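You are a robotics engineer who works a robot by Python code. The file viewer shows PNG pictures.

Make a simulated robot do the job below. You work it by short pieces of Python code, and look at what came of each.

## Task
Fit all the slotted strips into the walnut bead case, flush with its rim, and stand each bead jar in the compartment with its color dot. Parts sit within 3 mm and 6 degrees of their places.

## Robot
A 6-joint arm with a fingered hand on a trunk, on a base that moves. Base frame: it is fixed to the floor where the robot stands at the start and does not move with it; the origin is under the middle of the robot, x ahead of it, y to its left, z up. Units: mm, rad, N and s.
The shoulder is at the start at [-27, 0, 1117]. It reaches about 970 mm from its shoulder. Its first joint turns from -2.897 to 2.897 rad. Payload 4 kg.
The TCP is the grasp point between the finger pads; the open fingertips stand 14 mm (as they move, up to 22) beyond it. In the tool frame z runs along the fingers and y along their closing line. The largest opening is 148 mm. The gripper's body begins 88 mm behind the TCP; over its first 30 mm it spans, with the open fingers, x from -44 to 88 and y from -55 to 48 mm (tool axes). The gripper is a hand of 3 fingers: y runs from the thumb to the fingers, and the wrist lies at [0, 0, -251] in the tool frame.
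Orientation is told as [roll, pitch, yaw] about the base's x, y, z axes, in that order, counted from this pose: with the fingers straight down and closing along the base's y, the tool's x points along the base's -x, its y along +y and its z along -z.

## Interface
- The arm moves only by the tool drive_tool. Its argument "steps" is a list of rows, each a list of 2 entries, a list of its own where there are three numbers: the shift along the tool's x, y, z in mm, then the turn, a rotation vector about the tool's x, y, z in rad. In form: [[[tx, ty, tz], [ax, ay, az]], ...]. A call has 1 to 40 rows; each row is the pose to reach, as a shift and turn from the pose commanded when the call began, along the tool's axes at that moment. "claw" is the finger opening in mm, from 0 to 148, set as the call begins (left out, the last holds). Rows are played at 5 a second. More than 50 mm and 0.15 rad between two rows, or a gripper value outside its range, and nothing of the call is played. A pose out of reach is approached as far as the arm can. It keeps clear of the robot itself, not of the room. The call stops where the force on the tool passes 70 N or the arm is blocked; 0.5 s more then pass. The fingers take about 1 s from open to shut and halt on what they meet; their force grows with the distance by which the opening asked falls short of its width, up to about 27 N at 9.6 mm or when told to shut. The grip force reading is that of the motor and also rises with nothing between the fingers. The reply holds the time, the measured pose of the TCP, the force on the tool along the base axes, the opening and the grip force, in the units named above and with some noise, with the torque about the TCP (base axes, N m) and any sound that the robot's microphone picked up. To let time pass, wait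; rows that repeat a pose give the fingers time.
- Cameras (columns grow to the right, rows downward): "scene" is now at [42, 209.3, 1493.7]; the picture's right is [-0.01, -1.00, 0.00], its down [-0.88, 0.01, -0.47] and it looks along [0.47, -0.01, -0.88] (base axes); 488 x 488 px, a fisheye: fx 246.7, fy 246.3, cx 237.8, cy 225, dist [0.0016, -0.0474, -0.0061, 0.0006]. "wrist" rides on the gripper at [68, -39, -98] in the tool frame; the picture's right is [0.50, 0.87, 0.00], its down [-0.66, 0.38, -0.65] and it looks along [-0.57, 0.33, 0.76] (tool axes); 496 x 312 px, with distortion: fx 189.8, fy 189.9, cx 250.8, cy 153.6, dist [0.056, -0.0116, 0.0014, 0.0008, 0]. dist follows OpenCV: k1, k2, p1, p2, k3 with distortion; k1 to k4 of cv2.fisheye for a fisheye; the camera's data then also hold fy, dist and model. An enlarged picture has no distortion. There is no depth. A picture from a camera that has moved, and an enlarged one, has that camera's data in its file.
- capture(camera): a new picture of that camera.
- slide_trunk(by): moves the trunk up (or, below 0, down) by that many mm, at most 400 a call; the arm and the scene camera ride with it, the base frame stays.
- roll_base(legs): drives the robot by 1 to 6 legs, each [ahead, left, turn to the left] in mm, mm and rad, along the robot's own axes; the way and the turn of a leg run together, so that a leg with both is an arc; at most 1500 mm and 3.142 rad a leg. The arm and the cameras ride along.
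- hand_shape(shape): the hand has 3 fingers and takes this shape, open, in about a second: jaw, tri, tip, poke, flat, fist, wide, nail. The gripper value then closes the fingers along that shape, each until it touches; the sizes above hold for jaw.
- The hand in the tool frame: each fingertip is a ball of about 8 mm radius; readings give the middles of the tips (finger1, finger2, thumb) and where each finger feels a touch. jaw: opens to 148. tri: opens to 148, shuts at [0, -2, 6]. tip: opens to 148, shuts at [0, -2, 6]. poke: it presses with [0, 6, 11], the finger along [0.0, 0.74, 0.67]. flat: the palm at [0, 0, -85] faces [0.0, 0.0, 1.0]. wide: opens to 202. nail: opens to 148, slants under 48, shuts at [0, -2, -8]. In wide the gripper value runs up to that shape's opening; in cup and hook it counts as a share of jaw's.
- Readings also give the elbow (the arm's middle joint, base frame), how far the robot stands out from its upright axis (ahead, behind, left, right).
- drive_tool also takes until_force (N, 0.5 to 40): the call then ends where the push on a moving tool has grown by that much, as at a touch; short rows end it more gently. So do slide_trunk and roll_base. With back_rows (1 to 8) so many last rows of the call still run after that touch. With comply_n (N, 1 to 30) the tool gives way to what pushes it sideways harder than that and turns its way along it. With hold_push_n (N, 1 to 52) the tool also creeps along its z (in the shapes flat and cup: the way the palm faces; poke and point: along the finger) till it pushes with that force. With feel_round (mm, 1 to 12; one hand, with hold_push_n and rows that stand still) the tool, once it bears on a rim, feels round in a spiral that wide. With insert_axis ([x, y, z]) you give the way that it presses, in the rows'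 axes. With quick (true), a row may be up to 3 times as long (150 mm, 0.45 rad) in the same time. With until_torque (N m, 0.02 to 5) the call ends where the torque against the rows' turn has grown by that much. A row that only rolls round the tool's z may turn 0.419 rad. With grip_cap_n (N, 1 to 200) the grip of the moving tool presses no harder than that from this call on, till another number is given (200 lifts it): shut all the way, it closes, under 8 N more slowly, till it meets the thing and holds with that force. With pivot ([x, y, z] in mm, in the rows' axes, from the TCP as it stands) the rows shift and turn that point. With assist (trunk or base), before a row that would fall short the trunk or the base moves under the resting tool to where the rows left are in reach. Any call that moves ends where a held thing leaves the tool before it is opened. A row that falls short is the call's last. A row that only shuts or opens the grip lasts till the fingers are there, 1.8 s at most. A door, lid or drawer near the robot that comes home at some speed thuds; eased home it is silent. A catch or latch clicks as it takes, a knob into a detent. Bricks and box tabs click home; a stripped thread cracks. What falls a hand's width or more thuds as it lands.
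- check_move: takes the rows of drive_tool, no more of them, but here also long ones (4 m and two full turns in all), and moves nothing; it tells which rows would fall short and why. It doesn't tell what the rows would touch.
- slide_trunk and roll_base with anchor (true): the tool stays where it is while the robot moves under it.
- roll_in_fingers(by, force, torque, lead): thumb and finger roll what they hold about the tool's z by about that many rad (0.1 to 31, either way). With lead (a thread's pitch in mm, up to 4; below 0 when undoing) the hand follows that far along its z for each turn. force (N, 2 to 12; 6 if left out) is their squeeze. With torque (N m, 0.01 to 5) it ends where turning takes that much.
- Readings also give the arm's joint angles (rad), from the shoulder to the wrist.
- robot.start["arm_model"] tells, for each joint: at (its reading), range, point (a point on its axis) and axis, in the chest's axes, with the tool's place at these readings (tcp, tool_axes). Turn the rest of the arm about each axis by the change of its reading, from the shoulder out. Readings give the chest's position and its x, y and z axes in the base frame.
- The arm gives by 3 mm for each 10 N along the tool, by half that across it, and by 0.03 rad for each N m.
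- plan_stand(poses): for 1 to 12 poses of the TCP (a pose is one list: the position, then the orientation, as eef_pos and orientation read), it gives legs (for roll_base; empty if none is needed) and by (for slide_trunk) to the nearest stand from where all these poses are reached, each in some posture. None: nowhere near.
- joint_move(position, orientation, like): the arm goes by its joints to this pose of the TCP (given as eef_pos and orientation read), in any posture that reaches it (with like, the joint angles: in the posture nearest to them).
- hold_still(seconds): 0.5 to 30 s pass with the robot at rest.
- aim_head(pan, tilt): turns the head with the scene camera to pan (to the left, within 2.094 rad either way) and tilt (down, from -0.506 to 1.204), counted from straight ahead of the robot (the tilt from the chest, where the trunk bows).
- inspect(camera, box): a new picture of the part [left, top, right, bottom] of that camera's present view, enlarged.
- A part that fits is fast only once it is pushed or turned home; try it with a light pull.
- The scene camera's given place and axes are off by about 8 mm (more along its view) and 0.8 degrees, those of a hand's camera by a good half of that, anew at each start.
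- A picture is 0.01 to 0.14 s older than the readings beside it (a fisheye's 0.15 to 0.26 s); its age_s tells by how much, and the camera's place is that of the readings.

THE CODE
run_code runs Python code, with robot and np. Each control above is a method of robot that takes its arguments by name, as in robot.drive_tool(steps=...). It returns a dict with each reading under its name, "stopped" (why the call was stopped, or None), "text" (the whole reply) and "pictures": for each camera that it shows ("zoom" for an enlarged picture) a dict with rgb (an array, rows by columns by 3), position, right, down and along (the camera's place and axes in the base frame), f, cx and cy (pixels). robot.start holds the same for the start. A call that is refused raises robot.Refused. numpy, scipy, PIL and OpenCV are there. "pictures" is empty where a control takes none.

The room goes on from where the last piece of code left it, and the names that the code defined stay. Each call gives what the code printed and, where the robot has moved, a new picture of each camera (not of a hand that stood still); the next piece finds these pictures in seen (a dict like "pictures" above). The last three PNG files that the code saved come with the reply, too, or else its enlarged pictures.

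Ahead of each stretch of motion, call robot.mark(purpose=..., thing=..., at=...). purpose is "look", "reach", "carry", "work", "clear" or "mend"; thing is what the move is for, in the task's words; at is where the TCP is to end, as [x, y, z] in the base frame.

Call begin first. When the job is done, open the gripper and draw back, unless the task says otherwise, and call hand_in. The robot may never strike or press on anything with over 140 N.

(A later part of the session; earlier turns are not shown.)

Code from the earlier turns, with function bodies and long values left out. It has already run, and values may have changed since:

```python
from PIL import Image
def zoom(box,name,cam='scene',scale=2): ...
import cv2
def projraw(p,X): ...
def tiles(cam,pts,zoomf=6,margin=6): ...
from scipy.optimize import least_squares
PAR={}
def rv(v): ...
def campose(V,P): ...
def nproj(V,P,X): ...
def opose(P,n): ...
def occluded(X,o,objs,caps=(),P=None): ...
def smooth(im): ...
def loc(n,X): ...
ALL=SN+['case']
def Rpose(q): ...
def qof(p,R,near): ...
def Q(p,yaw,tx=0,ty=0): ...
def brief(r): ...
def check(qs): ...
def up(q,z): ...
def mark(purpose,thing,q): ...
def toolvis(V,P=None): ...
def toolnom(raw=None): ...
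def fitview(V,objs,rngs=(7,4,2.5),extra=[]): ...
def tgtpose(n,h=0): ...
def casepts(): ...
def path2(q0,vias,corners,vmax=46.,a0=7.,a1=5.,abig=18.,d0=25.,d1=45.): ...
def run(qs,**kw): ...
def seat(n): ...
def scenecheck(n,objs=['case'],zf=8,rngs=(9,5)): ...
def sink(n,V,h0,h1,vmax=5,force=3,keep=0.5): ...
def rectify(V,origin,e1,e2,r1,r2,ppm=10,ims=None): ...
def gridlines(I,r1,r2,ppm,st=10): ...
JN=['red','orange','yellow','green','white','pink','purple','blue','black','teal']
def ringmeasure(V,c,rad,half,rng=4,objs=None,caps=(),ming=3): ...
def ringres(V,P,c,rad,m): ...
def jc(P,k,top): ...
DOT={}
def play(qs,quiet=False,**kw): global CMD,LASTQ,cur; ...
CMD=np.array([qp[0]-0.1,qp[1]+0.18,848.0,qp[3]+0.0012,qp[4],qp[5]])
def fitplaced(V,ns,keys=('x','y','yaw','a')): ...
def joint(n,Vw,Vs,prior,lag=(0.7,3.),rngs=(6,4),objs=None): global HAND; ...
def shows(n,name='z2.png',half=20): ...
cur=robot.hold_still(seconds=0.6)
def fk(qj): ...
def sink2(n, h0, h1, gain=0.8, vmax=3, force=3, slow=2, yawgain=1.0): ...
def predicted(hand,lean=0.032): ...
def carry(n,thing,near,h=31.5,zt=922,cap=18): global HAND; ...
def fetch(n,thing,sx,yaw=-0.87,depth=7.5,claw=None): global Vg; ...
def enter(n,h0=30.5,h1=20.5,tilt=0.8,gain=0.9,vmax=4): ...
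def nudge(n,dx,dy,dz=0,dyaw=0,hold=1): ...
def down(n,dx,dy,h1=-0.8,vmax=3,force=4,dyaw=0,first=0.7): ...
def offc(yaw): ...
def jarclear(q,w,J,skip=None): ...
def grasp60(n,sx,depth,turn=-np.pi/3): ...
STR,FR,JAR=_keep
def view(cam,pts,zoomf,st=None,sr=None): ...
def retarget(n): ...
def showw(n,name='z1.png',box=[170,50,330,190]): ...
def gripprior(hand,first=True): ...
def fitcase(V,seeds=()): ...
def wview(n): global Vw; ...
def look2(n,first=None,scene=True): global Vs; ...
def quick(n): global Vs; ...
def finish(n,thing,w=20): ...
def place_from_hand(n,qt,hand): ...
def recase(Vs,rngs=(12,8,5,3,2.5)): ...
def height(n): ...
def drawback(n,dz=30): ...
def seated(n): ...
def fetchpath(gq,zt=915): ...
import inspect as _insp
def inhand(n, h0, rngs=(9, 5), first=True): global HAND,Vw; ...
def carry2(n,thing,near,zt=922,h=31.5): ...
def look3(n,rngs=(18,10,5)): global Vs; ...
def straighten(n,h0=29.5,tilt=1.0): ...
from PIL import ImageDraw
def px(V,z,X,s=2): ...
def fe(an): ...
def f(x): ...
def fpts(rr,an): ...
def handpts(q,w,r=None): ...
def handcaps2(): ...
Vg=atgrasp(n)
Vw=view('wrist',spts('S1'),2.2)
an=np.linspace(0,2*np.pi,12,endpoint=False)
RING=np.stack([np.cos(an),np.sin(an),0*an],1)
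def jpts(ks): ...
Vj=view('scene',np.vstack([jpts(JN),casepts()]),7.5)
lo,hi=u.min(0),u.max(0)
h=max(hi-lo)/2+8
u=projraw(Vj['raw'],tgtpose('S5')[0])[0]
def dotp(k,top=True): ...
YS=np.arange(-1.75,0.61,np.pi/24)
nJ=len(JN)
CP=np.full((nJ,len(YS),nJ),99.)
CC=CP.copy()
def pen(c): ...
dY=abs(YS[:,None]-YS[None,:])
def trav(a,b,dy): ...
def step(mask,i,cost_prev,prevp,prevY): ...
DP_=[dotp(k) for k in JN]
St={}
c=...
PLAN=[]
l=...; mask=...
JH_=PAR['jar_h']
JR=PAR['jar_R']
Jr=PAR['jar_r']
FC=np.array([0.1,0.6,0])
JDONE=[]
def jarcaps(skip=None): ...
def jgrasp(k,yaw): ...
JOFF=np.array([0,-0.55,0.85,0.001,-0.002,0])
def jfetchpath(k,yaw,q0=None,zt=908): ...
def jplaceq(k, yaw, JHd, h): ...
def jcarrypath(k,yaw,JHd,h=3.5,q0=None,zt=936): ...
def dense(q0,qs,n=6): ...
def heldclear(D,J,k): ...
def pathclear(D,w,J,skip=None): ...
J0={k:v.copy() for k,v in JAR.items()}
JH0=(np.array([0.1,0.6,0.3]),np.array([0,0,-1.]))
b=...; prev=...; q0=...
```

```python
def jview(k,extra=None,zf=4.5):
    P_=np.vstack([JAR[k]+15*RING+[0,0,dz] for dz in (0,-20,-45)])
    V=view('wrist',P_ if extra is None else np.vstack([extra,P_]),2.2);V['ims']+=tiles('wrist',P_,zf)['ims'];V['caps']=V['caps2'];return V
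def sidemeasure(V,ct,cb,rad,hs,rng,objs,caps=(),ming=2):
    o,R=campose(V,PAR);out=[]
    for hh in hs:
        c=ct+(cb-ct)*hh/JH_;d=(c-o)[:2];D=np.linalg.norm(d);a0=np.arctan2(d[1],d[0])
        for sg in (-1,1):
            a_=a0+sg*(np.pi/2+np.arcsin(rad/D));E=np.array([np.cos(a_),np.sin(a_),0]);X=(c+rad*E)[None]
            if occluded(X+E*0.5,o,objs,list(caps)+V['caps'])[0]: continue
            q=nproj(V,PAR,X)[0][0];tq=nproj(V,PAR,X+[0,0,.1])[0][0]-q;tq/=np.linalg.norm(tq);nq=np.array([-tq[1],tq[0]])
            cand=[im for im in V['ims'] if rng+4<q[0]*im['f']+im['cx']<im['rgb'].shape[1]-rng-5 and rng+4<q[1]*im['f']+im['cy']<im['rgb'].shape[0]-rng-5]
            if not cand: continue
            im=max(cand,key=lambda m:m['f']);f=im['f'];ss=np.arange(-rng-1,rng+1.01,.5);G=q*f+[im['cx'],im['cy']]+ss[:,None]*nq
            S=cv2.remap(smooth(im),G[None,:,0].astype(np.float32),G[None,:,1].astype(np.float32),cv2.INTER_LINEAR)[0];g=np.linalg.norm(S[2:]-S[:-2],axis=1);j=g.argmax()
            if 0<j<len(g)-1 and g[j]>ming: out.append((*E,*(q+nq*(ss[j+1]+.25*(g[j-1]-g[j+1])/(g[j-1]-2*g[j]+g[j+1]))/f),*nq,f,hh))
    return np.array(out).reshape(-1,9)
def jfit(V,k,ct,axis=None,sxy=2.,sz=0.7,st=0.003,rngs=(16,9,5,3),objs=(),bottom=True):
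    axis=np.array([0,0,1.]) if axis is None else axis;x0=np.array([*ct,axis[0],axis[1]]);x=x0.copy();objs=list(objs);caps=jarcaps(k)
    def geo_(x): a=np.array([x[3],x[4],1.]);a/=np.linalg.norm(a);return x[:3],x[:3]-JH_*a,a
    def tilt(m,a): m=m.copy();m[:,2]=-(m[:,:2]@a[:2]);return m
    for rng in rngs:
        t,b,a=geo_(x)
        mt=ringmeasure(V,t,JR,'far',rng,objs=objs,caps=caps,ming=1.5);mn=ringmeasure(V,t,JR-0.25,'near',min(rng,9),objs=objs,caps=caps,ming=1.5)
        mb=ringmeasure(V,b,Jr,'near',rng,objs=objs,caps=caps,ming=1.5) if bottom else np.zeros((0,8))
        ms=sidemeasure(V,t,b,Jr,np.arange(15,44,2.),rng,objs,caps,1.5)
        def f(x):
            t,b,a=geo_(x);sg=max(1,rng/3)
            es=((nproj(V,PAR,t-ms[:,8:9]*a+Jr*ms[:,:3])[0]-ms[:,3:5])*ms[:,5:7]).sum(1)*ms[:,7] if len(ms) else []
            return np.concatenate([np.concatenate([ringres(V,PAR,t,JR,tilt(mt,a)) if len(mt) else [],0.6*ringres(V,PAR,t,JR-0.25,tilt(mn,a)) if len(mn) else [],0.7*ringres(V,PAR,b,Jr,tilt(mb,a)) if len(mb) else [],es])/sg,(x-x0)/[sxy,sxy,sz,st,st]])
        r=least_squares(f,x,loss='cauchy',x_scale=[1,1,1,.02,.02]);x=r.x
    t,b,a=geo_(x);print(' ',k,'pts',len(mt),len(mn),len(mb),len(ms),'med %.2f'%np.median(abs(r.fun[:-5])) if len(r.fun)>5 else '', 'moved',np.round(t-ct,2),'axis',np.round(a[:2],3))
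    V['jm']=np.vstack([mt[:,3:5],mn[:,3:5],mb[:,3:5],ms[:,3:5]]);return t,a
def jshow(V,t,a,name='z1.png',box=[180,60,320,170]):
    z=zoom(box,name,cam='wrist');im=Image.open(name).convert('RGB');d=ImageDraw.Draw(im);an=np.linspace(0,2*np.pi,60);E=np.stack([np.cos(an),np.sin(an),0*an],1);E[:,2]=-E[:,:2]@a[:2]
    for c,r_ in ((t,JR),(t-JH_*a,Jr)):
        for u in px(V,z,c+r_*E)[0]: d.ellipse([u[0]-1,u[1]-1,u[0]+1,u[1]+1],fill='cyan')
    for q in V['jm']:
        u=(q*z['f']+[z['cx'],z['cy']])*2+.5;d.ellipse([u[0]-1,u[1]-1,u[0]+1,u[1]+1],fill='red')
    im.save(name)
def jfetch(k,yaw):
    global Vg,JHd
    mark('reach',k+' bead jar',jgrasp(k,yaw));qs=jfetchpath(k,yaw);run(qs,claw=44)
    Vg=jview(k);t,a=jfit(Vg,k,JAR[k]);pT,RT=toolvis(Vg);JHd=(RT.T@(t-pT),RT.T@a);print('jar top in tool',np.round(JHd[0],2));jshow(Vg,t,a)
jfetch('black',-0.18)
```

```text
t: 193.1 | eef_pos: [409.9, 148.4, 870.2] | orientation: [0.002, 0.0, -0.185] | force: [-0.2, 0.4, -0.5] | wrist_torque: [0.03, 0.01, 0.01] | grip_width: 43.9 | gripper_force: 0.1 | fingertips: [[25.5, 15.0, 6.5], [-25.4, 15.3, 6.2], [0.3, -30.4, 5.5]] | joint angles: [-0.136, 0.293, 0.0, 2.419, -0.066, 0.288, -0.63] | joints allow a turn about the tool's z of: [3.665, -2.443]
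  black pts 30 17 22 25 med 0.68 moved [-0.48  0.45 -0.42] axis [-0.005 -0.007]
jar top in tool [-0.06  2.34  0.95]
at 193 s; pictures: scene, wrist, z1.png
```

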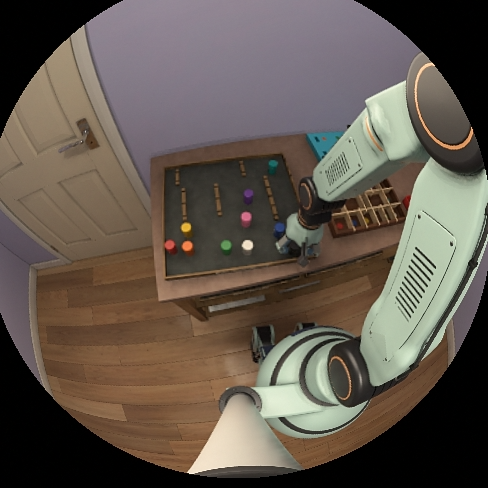

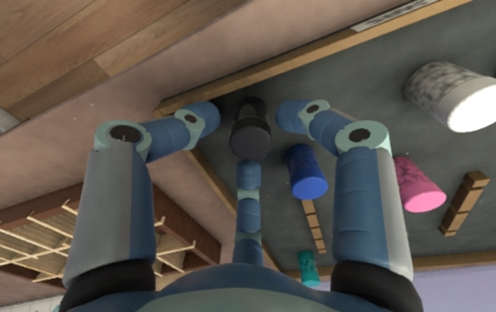

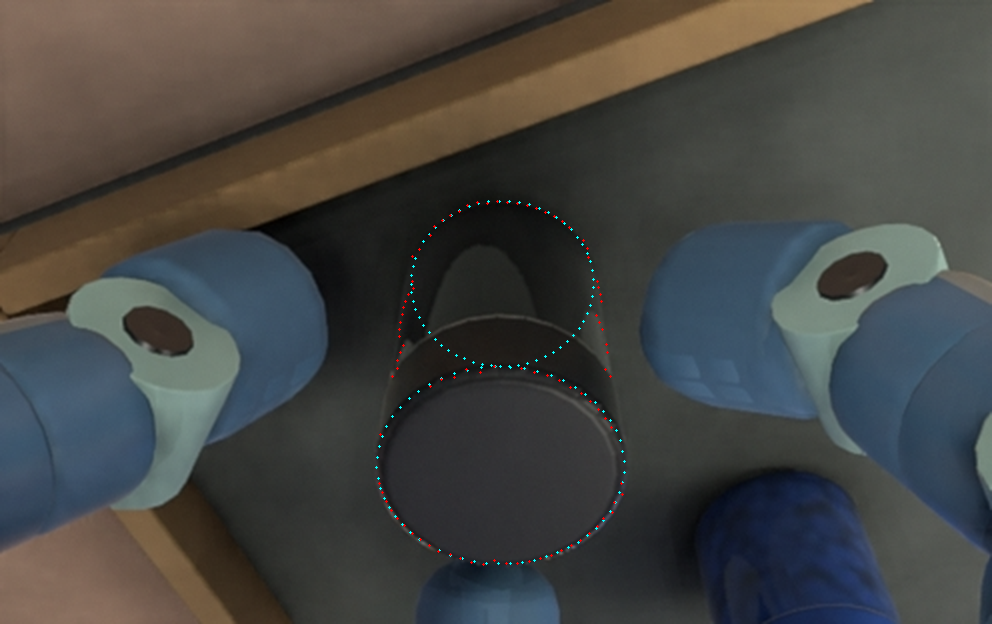

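```python
def jclose(k):
    global JHd,Vw
    e=JHd[0]-FC;e[2]=0;q=CMD.copy()
    if np.linalg.norm(e)>1.0: q[:3]+=Rpose(CMD)@e*0.9;qs=[q,q,q,q]
    else: qs=[q]
    play(np.array(qs),claw=0,grip_cap_n=14,quiet=True)
    if cur['gripper_force']<11: play([CMD],claw=0,grip_cap_n=14,quiet=True)
    brief(cur)
    Vw=jview(k);pT,RT=toolvis(Vw);t,a=jfit(Vw,k,pT+RT@[FC[0],FC[1],JHd[0][2]-0.3],sxy=1.,sz=0.6,st=0.03,rngs=(12,7,4,3))
    JHd=(RT.T@(t-pT),RT.T@a);print('held: top in tool',np.round(JHd[0],2),'axis',np.round(JHd[1],3),'bottom',np.round(JHd[0]-JH_*JHd[1],2));jshow(Vw,t,a)
jclose('black')
```

```text
t: 194.4 | eef_pos: [409.8, 150.1, 870.4] | orientation: [0.002, -0.002, -0.185] | force: [0.2, 0.2, 0.8] | mean force: [-0.05, -0.07, 0.4] | wrist_torque: [0.01, 0.01, -0.01] | grip_width: 25.8 | gripper_force: 13.9 | fingertips: [[18.1, 10.5, 5.2], [-16.8, 9.5, 5.1], [-0.6, -18.6, 4.9]] | touch: [[12.8, 8.9, 5.4], [-11.6, 8.2, 6.6], [0.4, -14.4, 3.7]] | joint angles: [-0.138, 0.295, 0.0, 2.416, -0.066, 0.29, -0.628] | joints allow a turn about the tool's z of: [3.665, -2.443]
  black pts 22 18 22 3 med 0.47 moved [0.48 0.4  0.32] axis [-0.002 -0.005]
held: top in tool [-0.3   1.08  0.33] axis [-0.001 -0.003 -1.   ] bottom [-0.25  1.23 45.81]
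at 194 s; pictures: scene, wrist, z1.png
```

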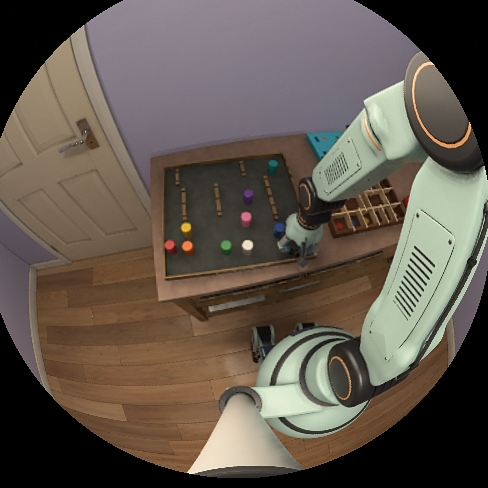

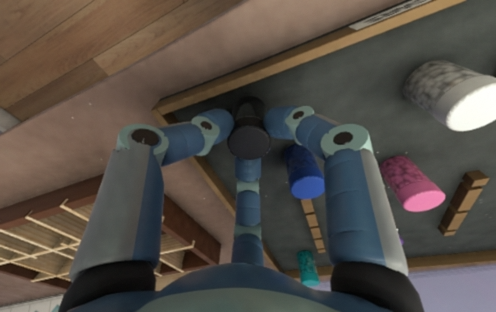

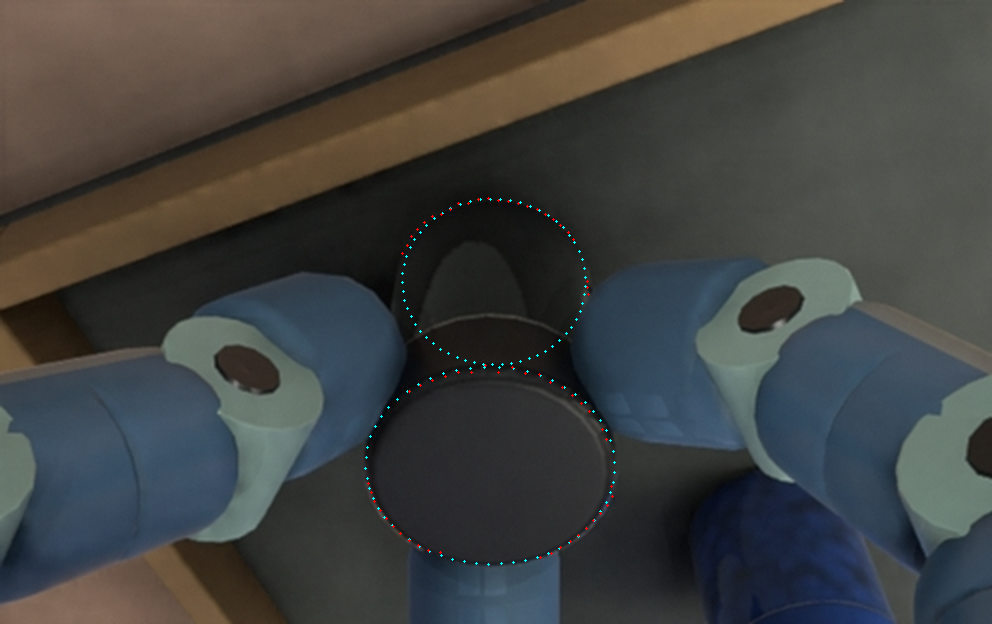

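```python
def jmeasure(k):
    global Vw,JHd
    q=toolnom();JAR[k]=q[:3]+Rpose(q)@JHd[0]
    Vw=jview(k,extra=casepts());caps_=Vw['caps'];fitcase(Vw);pT,RT=toolvis(Vw)
    t,a=jfit(Vw,k,pT+RT@JHd[0],RT@JHd[1],sxy=0.5,sz=0.4,st=0.015,rngs=(9,5,3),objs=ALL)
    h=(RT.T@(t-pT),RT.T@a);print('in-hand change',np.round(h[0]-JHd[0],2),np.round(h[1]-JHd[1],3));JHd=h;JAR[k]=t
    eb=loc('case',t-JH_*a)-[*DOT[k],-PAR['c_D']];et=loc('case',t)[:2]-DOT[k];print(k,'bottom vs dot',np.round(eb,2),'top',np.round(et,2),'vis-cmd',np.round((qof(pT,RT,CMD[3])-CMD)[:3],2));jshow(Vw,t,a);return eb
def jcarry(k,yaw):
    qs=jcarrypath(k,yaw,JHd);qs=np.vstack([qs,qs[-1]]);E=dense(CMD,qs);c3=heldclear(E,JAR,k);c4=pathclear(E,30,JAR,k);print(c3,c4);assert c3[1]>7 and c4[1]>7
    mark('carry',k+' bead jar',jplaceq(k,yaw,JHd,0));r=run(qs)
    if r['stopped']: raise RuntimeError(r['stopped'])
    return jmeasure(k)
EB=jcarry('black',-0.18)
```

```text
('blue', 38.9) ('blue', 27.0)
t: 198.4 | eef_pos: [831.4, -54.0, 873.0] | orientation: [0.002, 0.0, -0.185] | force: [-0.2, -0.7, -0.4] | wrist_torque: [0.03, 0.01, 0.06] | grip_width: 25.9 | gripper_force: 14.1 | fingertips: [[18.1, 10.5, 5.2], [-17.3, 9.0, 4.8], [-0.6, -18.6, 4.9]] | touch: [[13.7, 8.3, 5.4], [-11.9, 8.3, 4.8], [-0.2, -14.1, 5.1]] | joint angles: [0.553, 0.974, 0.0, 0.97, 0.086, 1.079, -1.417] | joints allow a turn about the tool's z of: [4.363, -1.571]
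   strips 131 87 med 0.19 [ 0.1124  0.0812  0.135  -0.0004 -0.0004  0.0013]
   zero 131 87 med 0.21 [ 0.1047  0.0711  0.1293 -0.0005 -0.0004  0.0013]
  black pts 23 18 22 5 med 0.61 moved [-0.16 -0.03  0.48] axis [-0.015  0.   ]
in-hand change [ 0.16 -0.06 -0.48] [0.016 0.004 0.   ]
Traceback (most recent call last):
  File "code123", line 14, in <module>
    EB=jcarry('black',-0.18)
  File "code123", line 13, in jcarry
    return jmeasure(k)
  File "code123", line 8, in jmeasure
    eb=loc('case',t-JH_*a)-[*DOT[k],-PAR['c_D']];et=loc('case',t)[:2]-DOT[k];print(k,'bottom vs dot',np.round(eb,2),'top',np.round(et,2),'vis-cmd',np.round((qof(pT,RT,CMD[3])-CMD)[:3],2));jshow(Vw,t,a);return eb
       ~~~~~~~~~~~~~~~~~~~^~~~~~~~~~~~~~~~~~~~~~
ValueError: operands could not be broadcast together with shapes (3,) (4,)
at 198 s; pictures: scene, wrist, 1485_zoom.png, 1488_zoom.png, 1489_zoom.png
```

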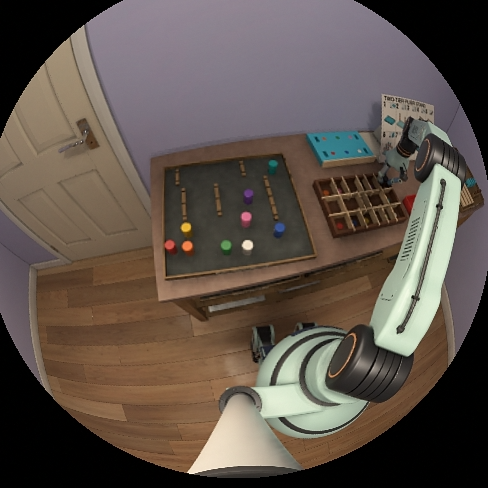

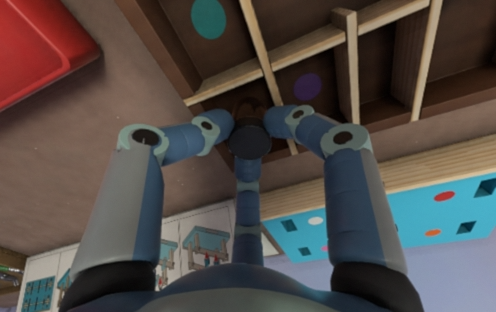

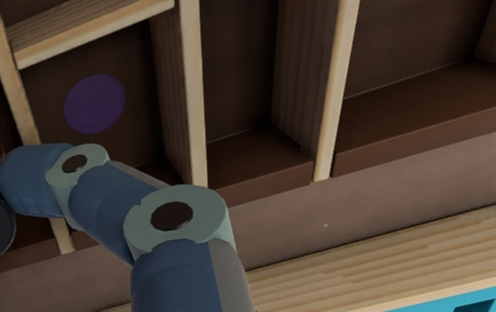

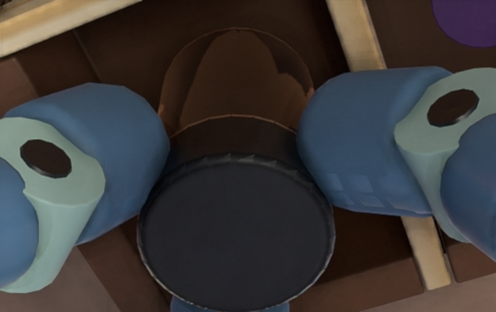

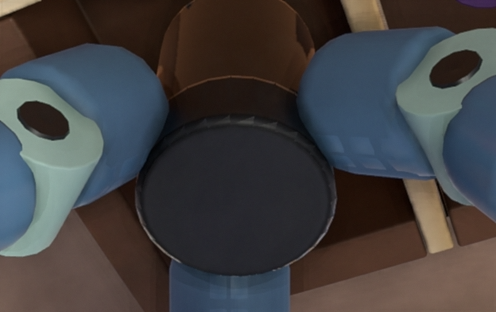

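```python
print(DOT)
DOT={k:np.array(v[:2],float) for k,v in DOT.items()}
src=_insp.getsource(jfit).replace("mn=ringmeasure(V,t,JR-0.25,'near',min(rng,9),objs=objs,caps=caps,ming=1.5)","mn=np.zeros((0,8))");exec(src)
JHd=(np.array([-0.3,1.08,0.33]),np.array([-0.001,-0.003,-1.]))
EB=jmeasure('black')
```

```text
{'red': array([-122.3822,  -67.8276,  -27.2956]), 'orange': array([-122.276 ,   63.4835,  -27.2919]), 'yellow': array([-13.0755, -67.7686, -27.3012]), 'green': array([ 78.9264, -67.9239, -27.306 ]), 'white': array([126.1403, -67.7806, -27.3085]), 'pink': array([-70.3134,  63.7409, -27.2945]), 'purple': array([ 75.7897,  63.8728, -27.3021]), 'blue': array([-66.2353, -67.6941, -27.2985]), 'black': array([125.9742,  63.887 , -27.3047]), 'teal': array([126.1384,  -4.0411, -27.3067])}
   strips 130 86 med 0.21 [ 0.1141  0.0796  0.1279 -0.0004 -0.0004  0.0012]
   zero 130 86 med 0.21 [ 0.1137  0.081   0.1335 -0.0004 -0.0004  0.0012]
  black pts 22 0 21 5 med 0.55 moved [-0.11  0.02  0.43] axis [-0.017  0.003]
in-hand change [ 0.11 -0.   -0.43] [0.018 0.005 0.   ]
black bottom vs dot [0.58 0.64 3.28] top [-0.02  0.13] vis-cmd [-0.6  -1.43 -0.05]
at 198 s; pictures: z1.png
```

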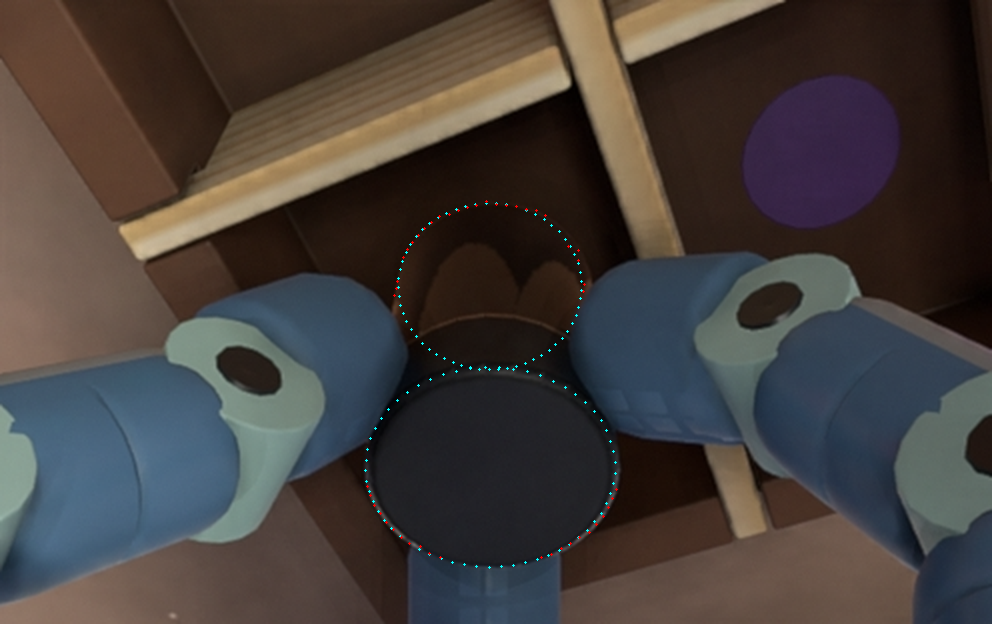

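```python
def jset(k,eb,gain=0.8):
    global Vw
    Rc=opose(PAR,'case')[1];q=CMD.copy();e=np.array([eb[0],eb[1],0])
    if np.linalg.norm(e)>0.7: q[:3]-=gain*(Rc@e)
    z1=CMD[2]-eb[2]-0.7
    r=play(np.array([up(q,CMD[2]+(z1-CMD[2])*t) for t in (0.4,0.75,1,1)]),until_force=2.5)
    mark('clear',k+' bead jar',up(CMD,908));r=play([CMD],claw=44);assert r['grip_width']>40 and 'touch' not in r['text']
    JAR[k]=dotp(k);Vw=jview(k,extra=casepts());fitcase(Vw);t,a=jfit(Vw,k,dotp(k),sxy=2,sz=0.3,st=0.002,rngs=(12,7,4,3),objs=ALL)
    JAR[k]=t;JDONE.append(k);print(k,'stands off its dot by',np.round(loc('case',t)-[*DOT[k],JH_-PAR['c_D']],2));jshow(Vw,t,a,'z2.png')
jset('black',EB*[0.6,0.6,1])
```

```text
t: 199.5 | eef_pos: [831.0, -55.0, 870.6] | orientation: [0.002, -0.002, -0.185] | force: [0.2, 1.1, 0.3] | wrist_torque: [0.0, 0.01, 0.0] | grip_width: 25.9 | gripper_force: 13.7 | fingertips: [[18.1, 10.5, 5.2], [-17.3, 9.0, 4.8], [-0.6, -18.6, 4.9]] | touch: [[13.8, 7.7, 5.4], [-12.5, 8.3, 5.1], [-0.1, -14.7, 4.6]] | joint angles: [0.553, 0.977, 0.0, 0.972, 0.086, 1.072, -1.417] | joints allow a turn about the tool's z of: [4.363, -1.571]
t: 200.6 | eef_pos: [831.0, -55.0, 870.2] | orientation: [0.002, 0.0, -0.185] | force: [0.1, -0.6, -0.2] | mean force: [0.16, 0.26, 0.22] | wrist_torque: [-0.01, 0.02, 0.0] | grip_width: 45.5 | gripper_force: 0.1 | fingertips: [[26.6, 14.6, 6.2], [-25.5, 14.3, 5.7], [-0.5, -30.3, 4.7]] | joint angles: [0.553, 0.979, 0.0, 0.97, 0.086, 1.073, -1.417] | joints allow a turn about the tool's z of: [4.363, -1.571]
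   strips 125 85 med 0.15 [-1.0969 -0.1365 -0.6552 -0.0001  0.0005 -0.0001]
   zero 131 73 med 0.28 [-0.8504 -0.0918 -1.6022  0.0007 -0.0001 -0.0003]
  black pts 18 0 19 27 med 0.46 moved [-5.42 -1.28  4.1 ] axis [-0.099 -0.019]
black stands off its dot by [-2.62 -4.92  4.1 ]
at 201 s; pictures: scene, wrist, z2.png
```

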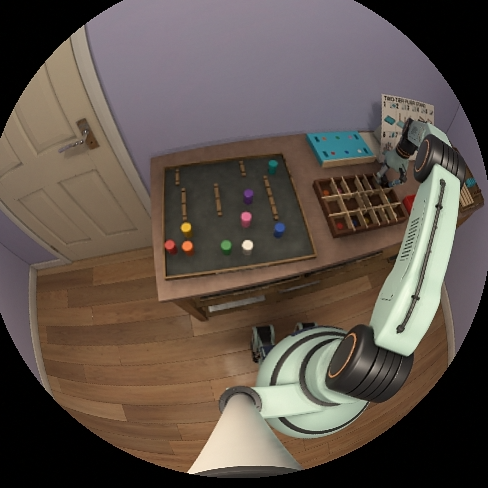

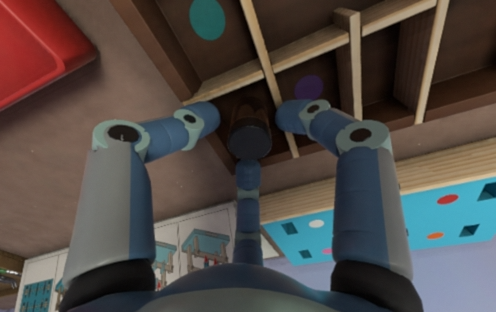

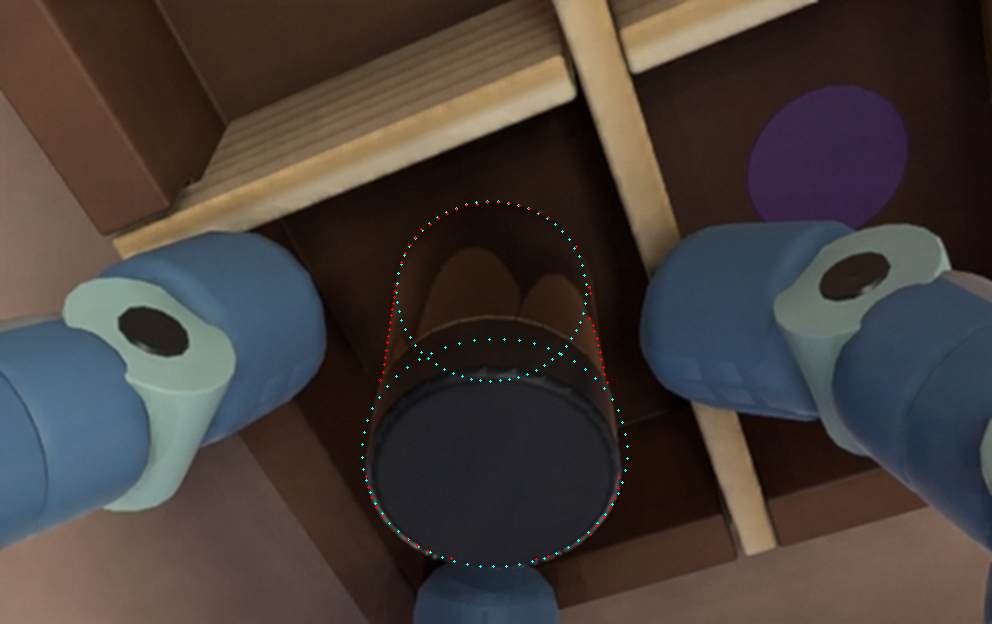

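```python
def rob(e): e=np.asarray(e,float);return np.sign(e)*np.sqrt(np.log1p(e*e))
def jfit(V,k,ct,axis=None,sxy=2.,sz=0.7,st=0.003,rngs=(16,9,5,3),objs=(),bottom=True,quiet=False):
    axis=np.array([0,0,1.]) if axis is None else axis;x0=np.array([*ct,axis[0],axis[1],0.3]);x=x0.copy();objs=list(objs);caps=jarcaps(k)
    def geo_(x): a=np.array([x[3],x[4],1.]);a/=np.linalg.norm(a);return x[:3],x[:3]-JH_*a,a
    def tilt(m,a): m=m.copy();m[:,2]=-(m[:,:2]@a[:2]);return m
    for rng in rngs:
        t,b,a=geo_(x)
        mt=ringmeasure(V,t,JR,'far',rng,objs=objs,caps=caps,ming=1.5)
        mb=ringmeasure(V,b,Jr,'near',rng,objs=objs,caps=caps,ming=1.5) if bottom else np.zeros((0,8))
        ms=sidemeasure(V,t,b,Jr+x[5],np.arange(15,44,2.),rng,objs,caps,1.5)
        def f(x):
            t,b,a=geo_(x);sg=max(1.3,rng/3)
            es=((nproj(V,PAR,t-ms[:,8:9]*a+(Jr+x[5])*ms[:,:3])[0]-ms[:,3:5])*ms[:,5:7]).sum(1)*ms[:,7] if len(ms) else []
            e=np.concatenate([ringres(V,PAR,t,JR,tilt(mt,a)) if len(mt) else [],0.7*ringres(V,PAR,b,Jr,tilt(mb,a)) if len(mb) else [],es])
            return np.concatenate([0.6*rob(e/sg),(x-x0)/[sxy,sxy,sz,st,st,0.4]])
        r=least_squares(f,x,x_scale=[1,1,1,.02,.02,1]);x=r.x
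    t,b,a=geo_(x)
    if not quiet: print(' ',k,'pts',len(mt),len(mb),len(ms),'med %.2f'%np.median(abs(r.fun[:-6])/0.6) if len(r.fun)>6 else '', 'moved',np.round(t-ct,2),'axis',np.round(a[:2],3),'dr %.2f'%x[5])
    V['jm']=np.vstack([mt[:,3:5],mb[:,3:5],ms[:,3:5]]);return t,a
k='black';JAR[k]=dotp(k);t,a=jfit(Vw,k,dotp(k),sxy=2,sz=0.2,st=0.002,rngs=(12,7,4,3),objs=ALL);JAR[k]=t
print(k,'stands off its dot by',np.round(loc('case',t)-[*DOT[k],JH_-PAR['c_D']],2));jshow(Vw,t,a,'z2.png')
```

```text
black pts 30 24 29 med 0.42 moved [ 0.01  0.34 -0.03] axis [-0. -0.] dr 0.68
black stands off its dot by [-0.25  0.23 -0.03]
at 201 s; pictures: z2.png
```

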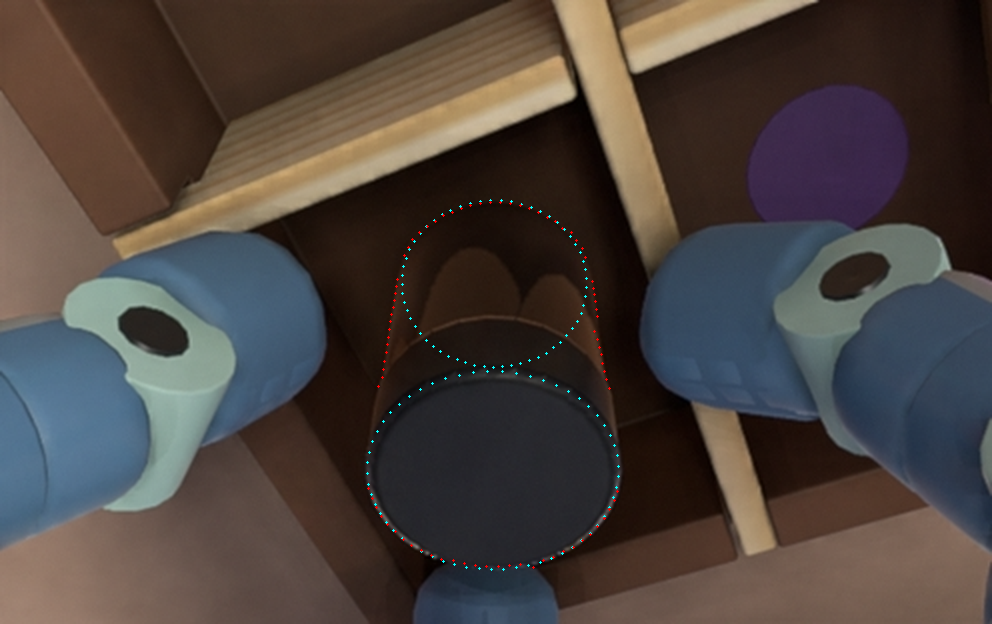

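```python
src=_insp.getsource(jfit).replace("axis[1],0.3]","axis[1],0.6]");exec(src)
FC=np.array([-0.2,1.0,0]);JOFF=np.array([0.1,0.7,0.7,0.0,-0.001,0])
def jfetch(k,yaw):
    global Vg,JHd
    mark('reach',k+' bead jar',jgrasp(k,yaw));qs=jfetchpath(k,yaw);D=dense(CMD,qs);c=pathclear(D,44,{l:v for l,v in JAR.items() if l not in (k,JDONE[-1])});print(c,pathclear(D,44,JAR));assert c[1]>7
    r=run(qs,claw=44)
    if r['stopped'] or 'touch' in r['text']: raise RuntimeError('unexpected contact')
    Vg=jview(k);t,a=jfit(Vg,k,JAR[k]);pT,RT=toolvis(Vg);JHd=(RT.T@(t-pT),RT.T@a);print('jar top in tool',np.round(JHd[0],2),'hand off in base',np.round(-RT@(JHd[0]-FC-[0,0,0.8]),2));jshow(Vg,t,a)
jfetch('pink',-0.18)
```

```text
('purple', 18.1) ('black', 6.5)
t: 204.8 | eef_pos: [419.4, 312.0, 870.5] | orientation: [0.002, -0.002, -0.185] | force: [-0.8, 0.9, -0.2] | wrist_torque: [0.03, -0.03, 0.0] | grip_width: 45.6 | gripper_force: 0.1 | fingertips: [[26.6, 14.6, 6.2], [-25.5, 14.3, 5.7], [-0.5, -30.3, 4.7]] | joint angles: [-0.405, 0.489, 0.0, 1.995, -0.11, 0.529, -0.333] | joints allow a turn about the tool's z of: [3.316, -2.618]
  pink pts 30 24 30 med 0.21 moved [-0.59  0.16  0.4 ] axis [0. 0.] dr 0.67
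jar top in tool [-0.87  1.61  0.77] hand off in base [-0.77 -0.48 -0.03]
at 205 s; pictures: scene, wrist, z1.png
```

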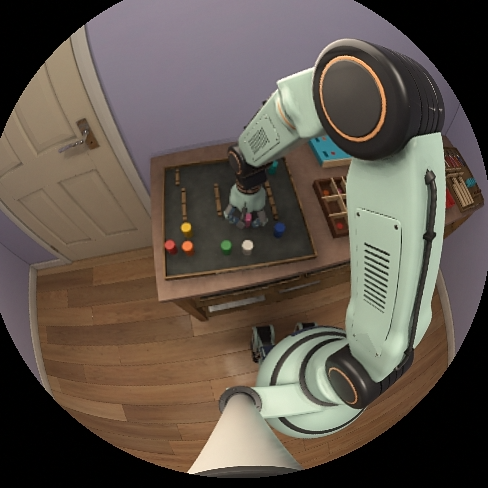

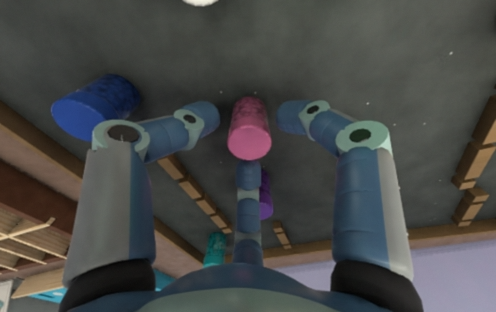

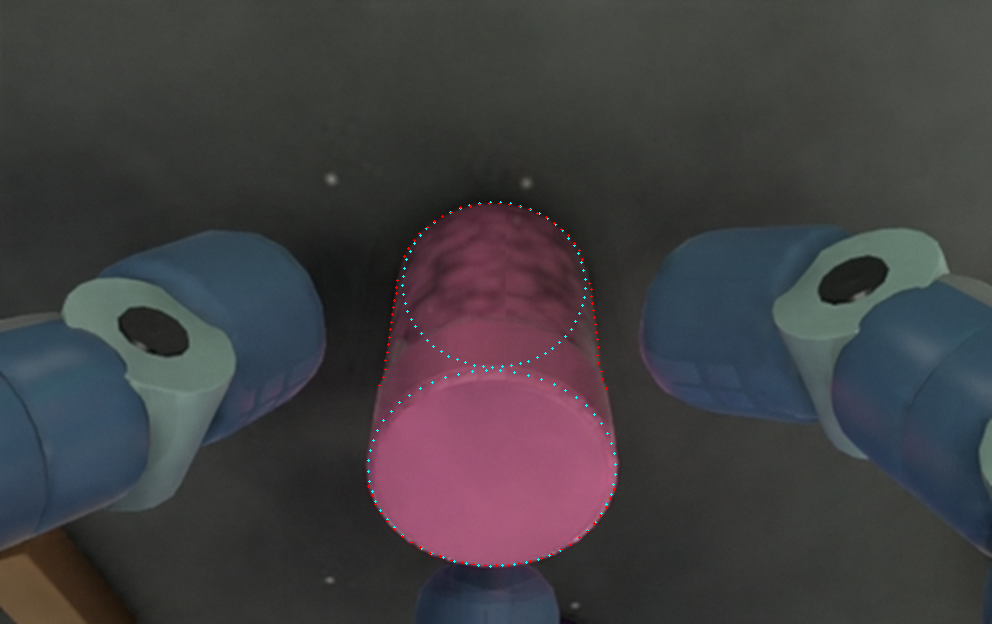

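```python
def jcarry(k,yaw):
    assert np.linalg.norm(JHd[0][:2]-FC[:2])<1.5 and np.linalg.norm(JHd[1][:2])<0.04 and 23<cur['grip_width']<29
    qs=jcarrypath(k,yaw,JHd);E=dense(CMD,qs);c3=heldclear(E,JAR,k);c4=pathclear(E,30,JAR,k);print(c3,c4);assert c3[1]>7 and c4[1]>7
    mark('carry',k+' bead jar',jplaceq(k,yaw,JHd,0));r=run(qs)
    if r['stopped']: raise RuntimeError(r['stopped'])
    return jmeasure(k)
jclose('pink');EB=jcarry('pink',-0.18)
```

```text
t: 206.4 | eef_pos: [419.3, 311.8, 870.4] | orientation: [0.002, -0.002, -0.185] | force: [0.1, -0.6, 0.0] | mean force: [-0.14, 0.02, 0.16] | wrist_torque: [0.0, -0.02, -0.01] | grip_width: 28.2 | gripper_force: 14.0 | fingertips: [[18.8, 10.3, 4.8], [-17.9, 9.1, 4.8], [0.4, -20.2, 5.1]] | touch: [[14.3, 7.8, 5.6], [-12.3, 7.4, 5.3], [-0.5, -14.9, 5.2]] | joint angles: [-0.405, 0.489, 0.0, 1.997, -0.11, 0.529, -0.333] | joints allow a turn about the tool's z of: [3.316, -2.618]
  pink pts 23 24 7 med 0.27 moved [-0.32 -0.24  0.08] axis [0.002 0.011] dr 0.70
held: top in tool [0.07 0.71 0.38] axis [ 0.001  0.012 -1.   ] bottom [ 0.03  0.16 45.86]
('blue', 44.1) ('purple', 22.8)
t: 210.0 | eef_pos: [702.0, 93.6, 874.3] | orientation: [0.01, 0.0, -0.182] | force: [0.4, 0.1, -0.3] | wrist_torque: [-0.02, -0.01, 0.01] | grip_width: 27.8 | gripper_force: 14.1 | fingertips: [[18.0, 9.9, 5.0], [-17.9, 9.1, 4.8], [0.4, -20.2, 5.1]] | touch: [[13.3, 8.0, 6.0], [-11.6, 6.9, 5.6], [0.5, -13.5, 4.8]] | joint angles: [0.288, 0.675, 0.0, 1.566, 0.072, 0.761, -1.168] | joints allow a turn about the tool's z of: [4.189, -1.745]
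   strips 150 85 med 0.32 [-0.4324  1.2253  1.043  -0.0005 -0.0019  0.0019]
   zero 151 86 med 0.3 [-0.4635  1.2603  1.0362 -0.0003 -0.0018  0.0018]
  pink pts 21 24 3 med 0.32 moved [0.12 0.25 0.23] axis [-0.001  0.001] dr 0.65
in-hand change [-0.08  0.27 -0.23] [-0. -0. -0.]
pink bottom vs dot [0.17 0.36 2.08] top [0.11 0.36] vis-cmd [-0.54 -1.78 -1.05]
at 210 s; pictures: scene, wrist, z1.png
```

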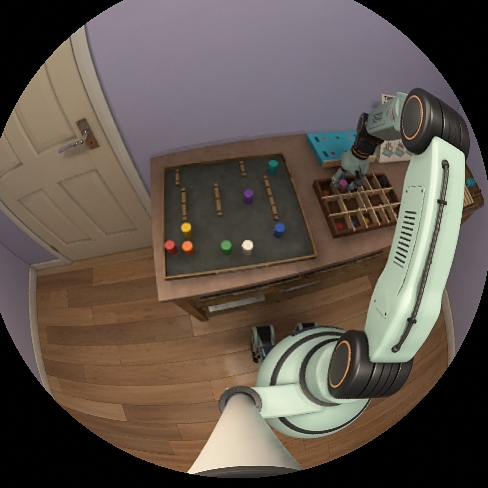

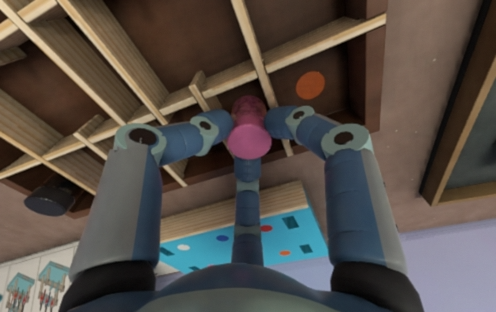

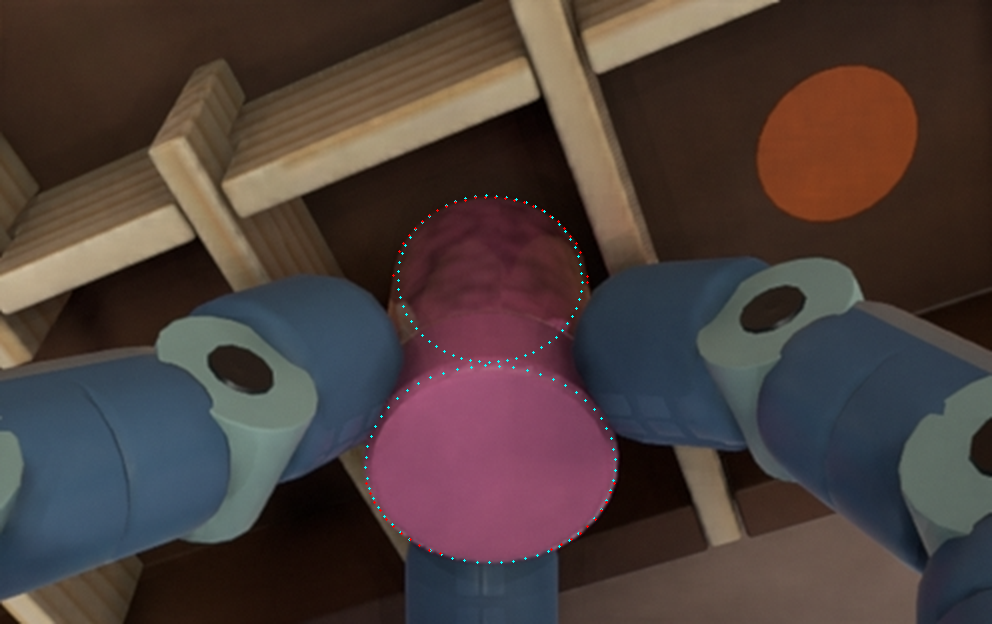

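```python
def jset(k,eb,gain=0.8):
    global Vw
    assert np.linalg.norm(eb[:2])<2.5 and 0<eb[2]<6
    Rc=opose(PAR,'case')[1];q=CMD.copy();e=np.array([eb[0],eb[1],0])
    if np.linalg.norm(e)>0.8: q[:3]-=gain*(Rc@e)
    z1=CMD[2]-eb[2]-0.9
    r=play(np.array([up(q,CMD[2]+(z1-CMD[2])*t) for t in (0.45,0.8,1)]),until_force=2.5)
    mark('clear',k+' bead jar',up(CMD,908));r=play([CMD],claw=44,quiet=True);assert r['grip_width']>40 and 'touch' not in r['text'],r['text']
    if 'sound' in r['text'] or 'thud' in r['text']: print(r['text'])
    JAR[k]=dotp(k);Vw=jview(k,extra=casepts());fitcase(Vw);t,a=jfit(Vw,k,dotp(k),sxy=2,sz=0.2,st=0.002,rngs=(14,7,4,3),objs=ALL)
    JAR[k]=t;JDONE.append(k);e=loc('case',t)-[*DOT[k],JH_-PAR['c_D']];print(k,'stands off its dot by',np.round(e,2));jshow(Vw,t,a,'z2.png');assert np.linalg.norm(e[:2])<1.6
jset('pink',EB);jfetch('yellow',-0.05)
```

```text
t: 211.0 | eef_pos: [701.2, 93.9, 872.9] | orientation: [0.01, 0.0, -0.184] | force: [-0.7, -0.2, -0.8] | wrist_torque: [0.02, -0.05, 0.0] | grip_width: 27.8 | gripper_force: 14.1 | fingertips: [[18.0, 9.9, 5.0], [-17.9, 9.1, 4.8], [0.4, -20.2, 5.1]] | touch: [[13.7, 8.3, 5.0], [-11.4, 8.1, 4.8], [0.5, -13.5, 5.6]] | joint angles: [0.288, 0.679, 0.0, 1.567, 0.072, 0.757, -1.166] | joints allow a turn about the tool's z of: [4.189, -1.745]
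   strips 157 93 med 0.3 [ 0.9025  0.7363 -0.0766 -0.0008 -0.0012  0.0001]
   zero 157 95 med 0.29 [ 0.6821  0.5337 -0.256  -0.0019 -0.0001  0.    ]
  pink pts 30 24 29 med 0.25 moved [0.07 0.84 0.02] axis [-0.  0.] dr 0.68
pink stands off its dot by [-0.59  0.61  0.02]
('red', 14.4) ('pink', 6.4)
t: 215.9 | eef_pos: [300.7, 443.6, 869.5] | orientation: [-0.004, 0.0, -0.051] | force: [-0.2, -0.6, -0.3] | wrist_torque: [0.01, 0.06, 0.0] | grip_width: 43.1 | gripper_force: 0.2 | fingertips: [[26.1, 15.7, 6.0], [-25.7, 14.8, 5.4], [0.0, -29.9, 5.5]] | joint angles: [-0.745, 0.639, 0.0, 1.73, -0.154, 0.682, -0.103] | joints allow a turn about the tool's z of: [2.967, -2.793]
  yellow pts 30 24 28 med 0.22 moved [ 1.29 -0.77  0.64] axis [0. 0.] dr 0.68
jar top in tool [-1.49  0.52 -0.02] hand off in base [-1.26  0.54 -0.82]
at 216 s; pictures: scene, wrist, z2.png, z1.png
```

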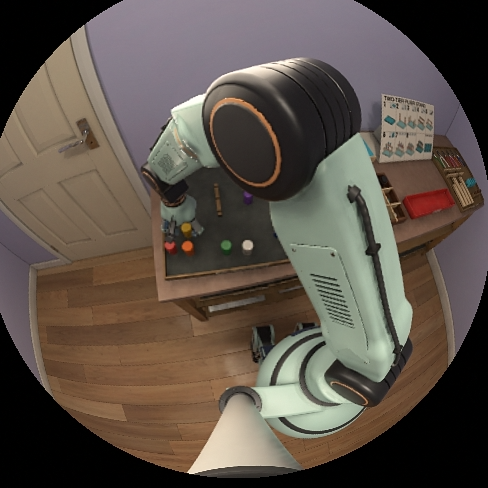

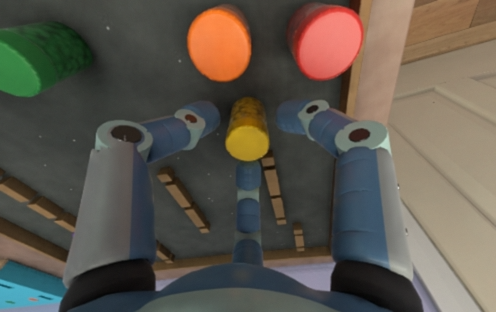

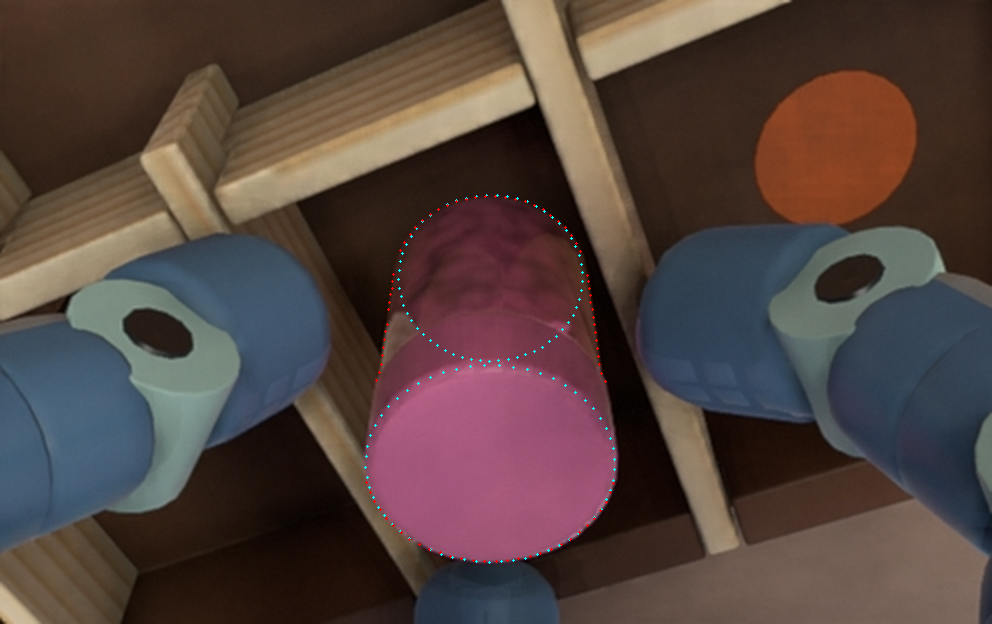

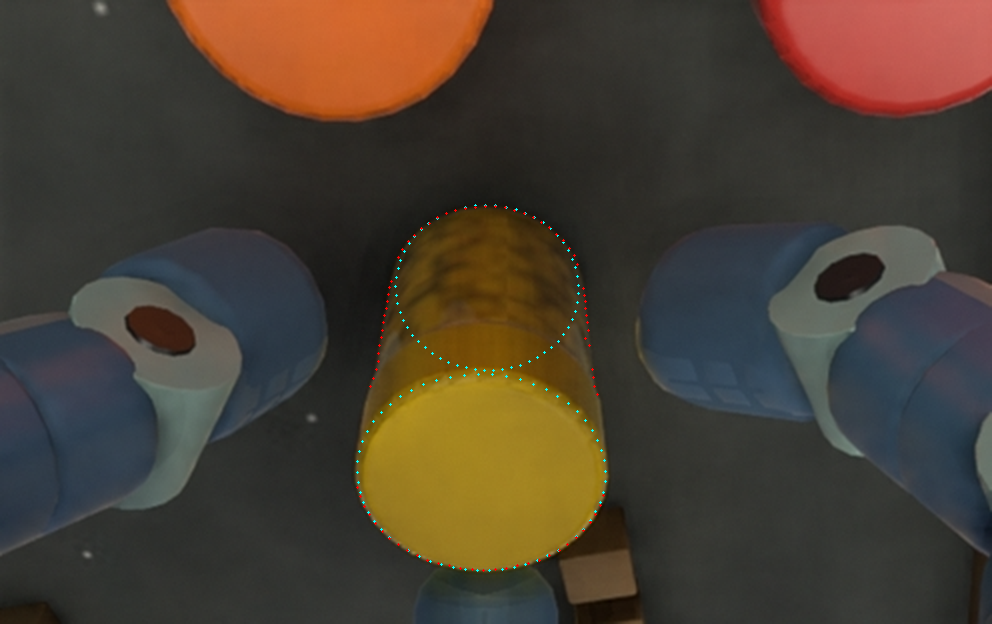

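```python
def jclose(k):
    global JHd,Vw
    e=JHd[0]-FC-[0,0,0.8];q=CMD.copy();zt=JHd[0][2]
    if np.linalg.norm(e)>1.2: q[:3]+=Rpose(CMD)@e*0.9;qs=[q,q,q,q];zt-=0.7*e[2]
    else: qs=[q]
    play(np.array(qs),claw=0,grip_cap_n=14,quiet=True)
    if cur['gripper_force']<11: play([CMD],claw=0,grip_cap_n=14,quiet=True)
    print(cur['grip_width'],cur['gripper_force'],cur['force'],cur.get('touch'))
    Vw=jview(k);pT,RT=toolvis(Vw);t,a=jfit(Vw,k,pT+RT@[FC[0],FC[1],zt-0.3],sxy=1.,sz=0.6,st=0.03,rngs=(12,7,4,3))
    JHd=(RT.T@(t-pT),RT.T@a);print('held: top in tool',np.round(JHd[0],2),'axis',np.round(JHd[1],3),'bottom',np.round(JHd[0]-JH_*JHd[1],2));jshow(Vw,t,a)
jclose('yellow');EB=jcarry('yellow',0.08)
```

```text
24.4 9.6 [0.3, 0.1, 0.3] [[14.2, 8.5, 6.0], [-12.8, 8.9, 6.0], [-0.1, -12.2, 6.0]]
  yellow pts 24 24 4 med 0.24 moved [-0.49  1.97  0.3 ] axis [-0.009  0.007] dr 0.66
held: top in tool [ 0.39  2.94 -0.05] axis [ 0.01   0.002 -1.   ] bottom [-0.05  2.84 45.43]
Traceback (most recent call last):
  File "code130", line 12, in <module>
    jclose('yellow');EB=jcarry('yellow',0.08)
                        ~~~~~~^^^^^^^^^^^^^^^
  File "code128", line 3, in jcarry
    assert np.linalg.norm(JHd[0][:2]-FC[:2])<1.5 and np.linalg.norm(JHd[1][:2])<0.04 and 23<cur['grip_width']<29
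           ^^^^^^^^^^^^^^^^^^^^^^^^^^^^^^^^^^^^^^^^^^^^^^^^^^^^^^^^^^^^^^^^^^^^^^^^^^^^^^^^^^^^^^^^^^^^^^^^^^^^^
AssertionError
at 218 s; pictures: scene, wrist, z1.png
```

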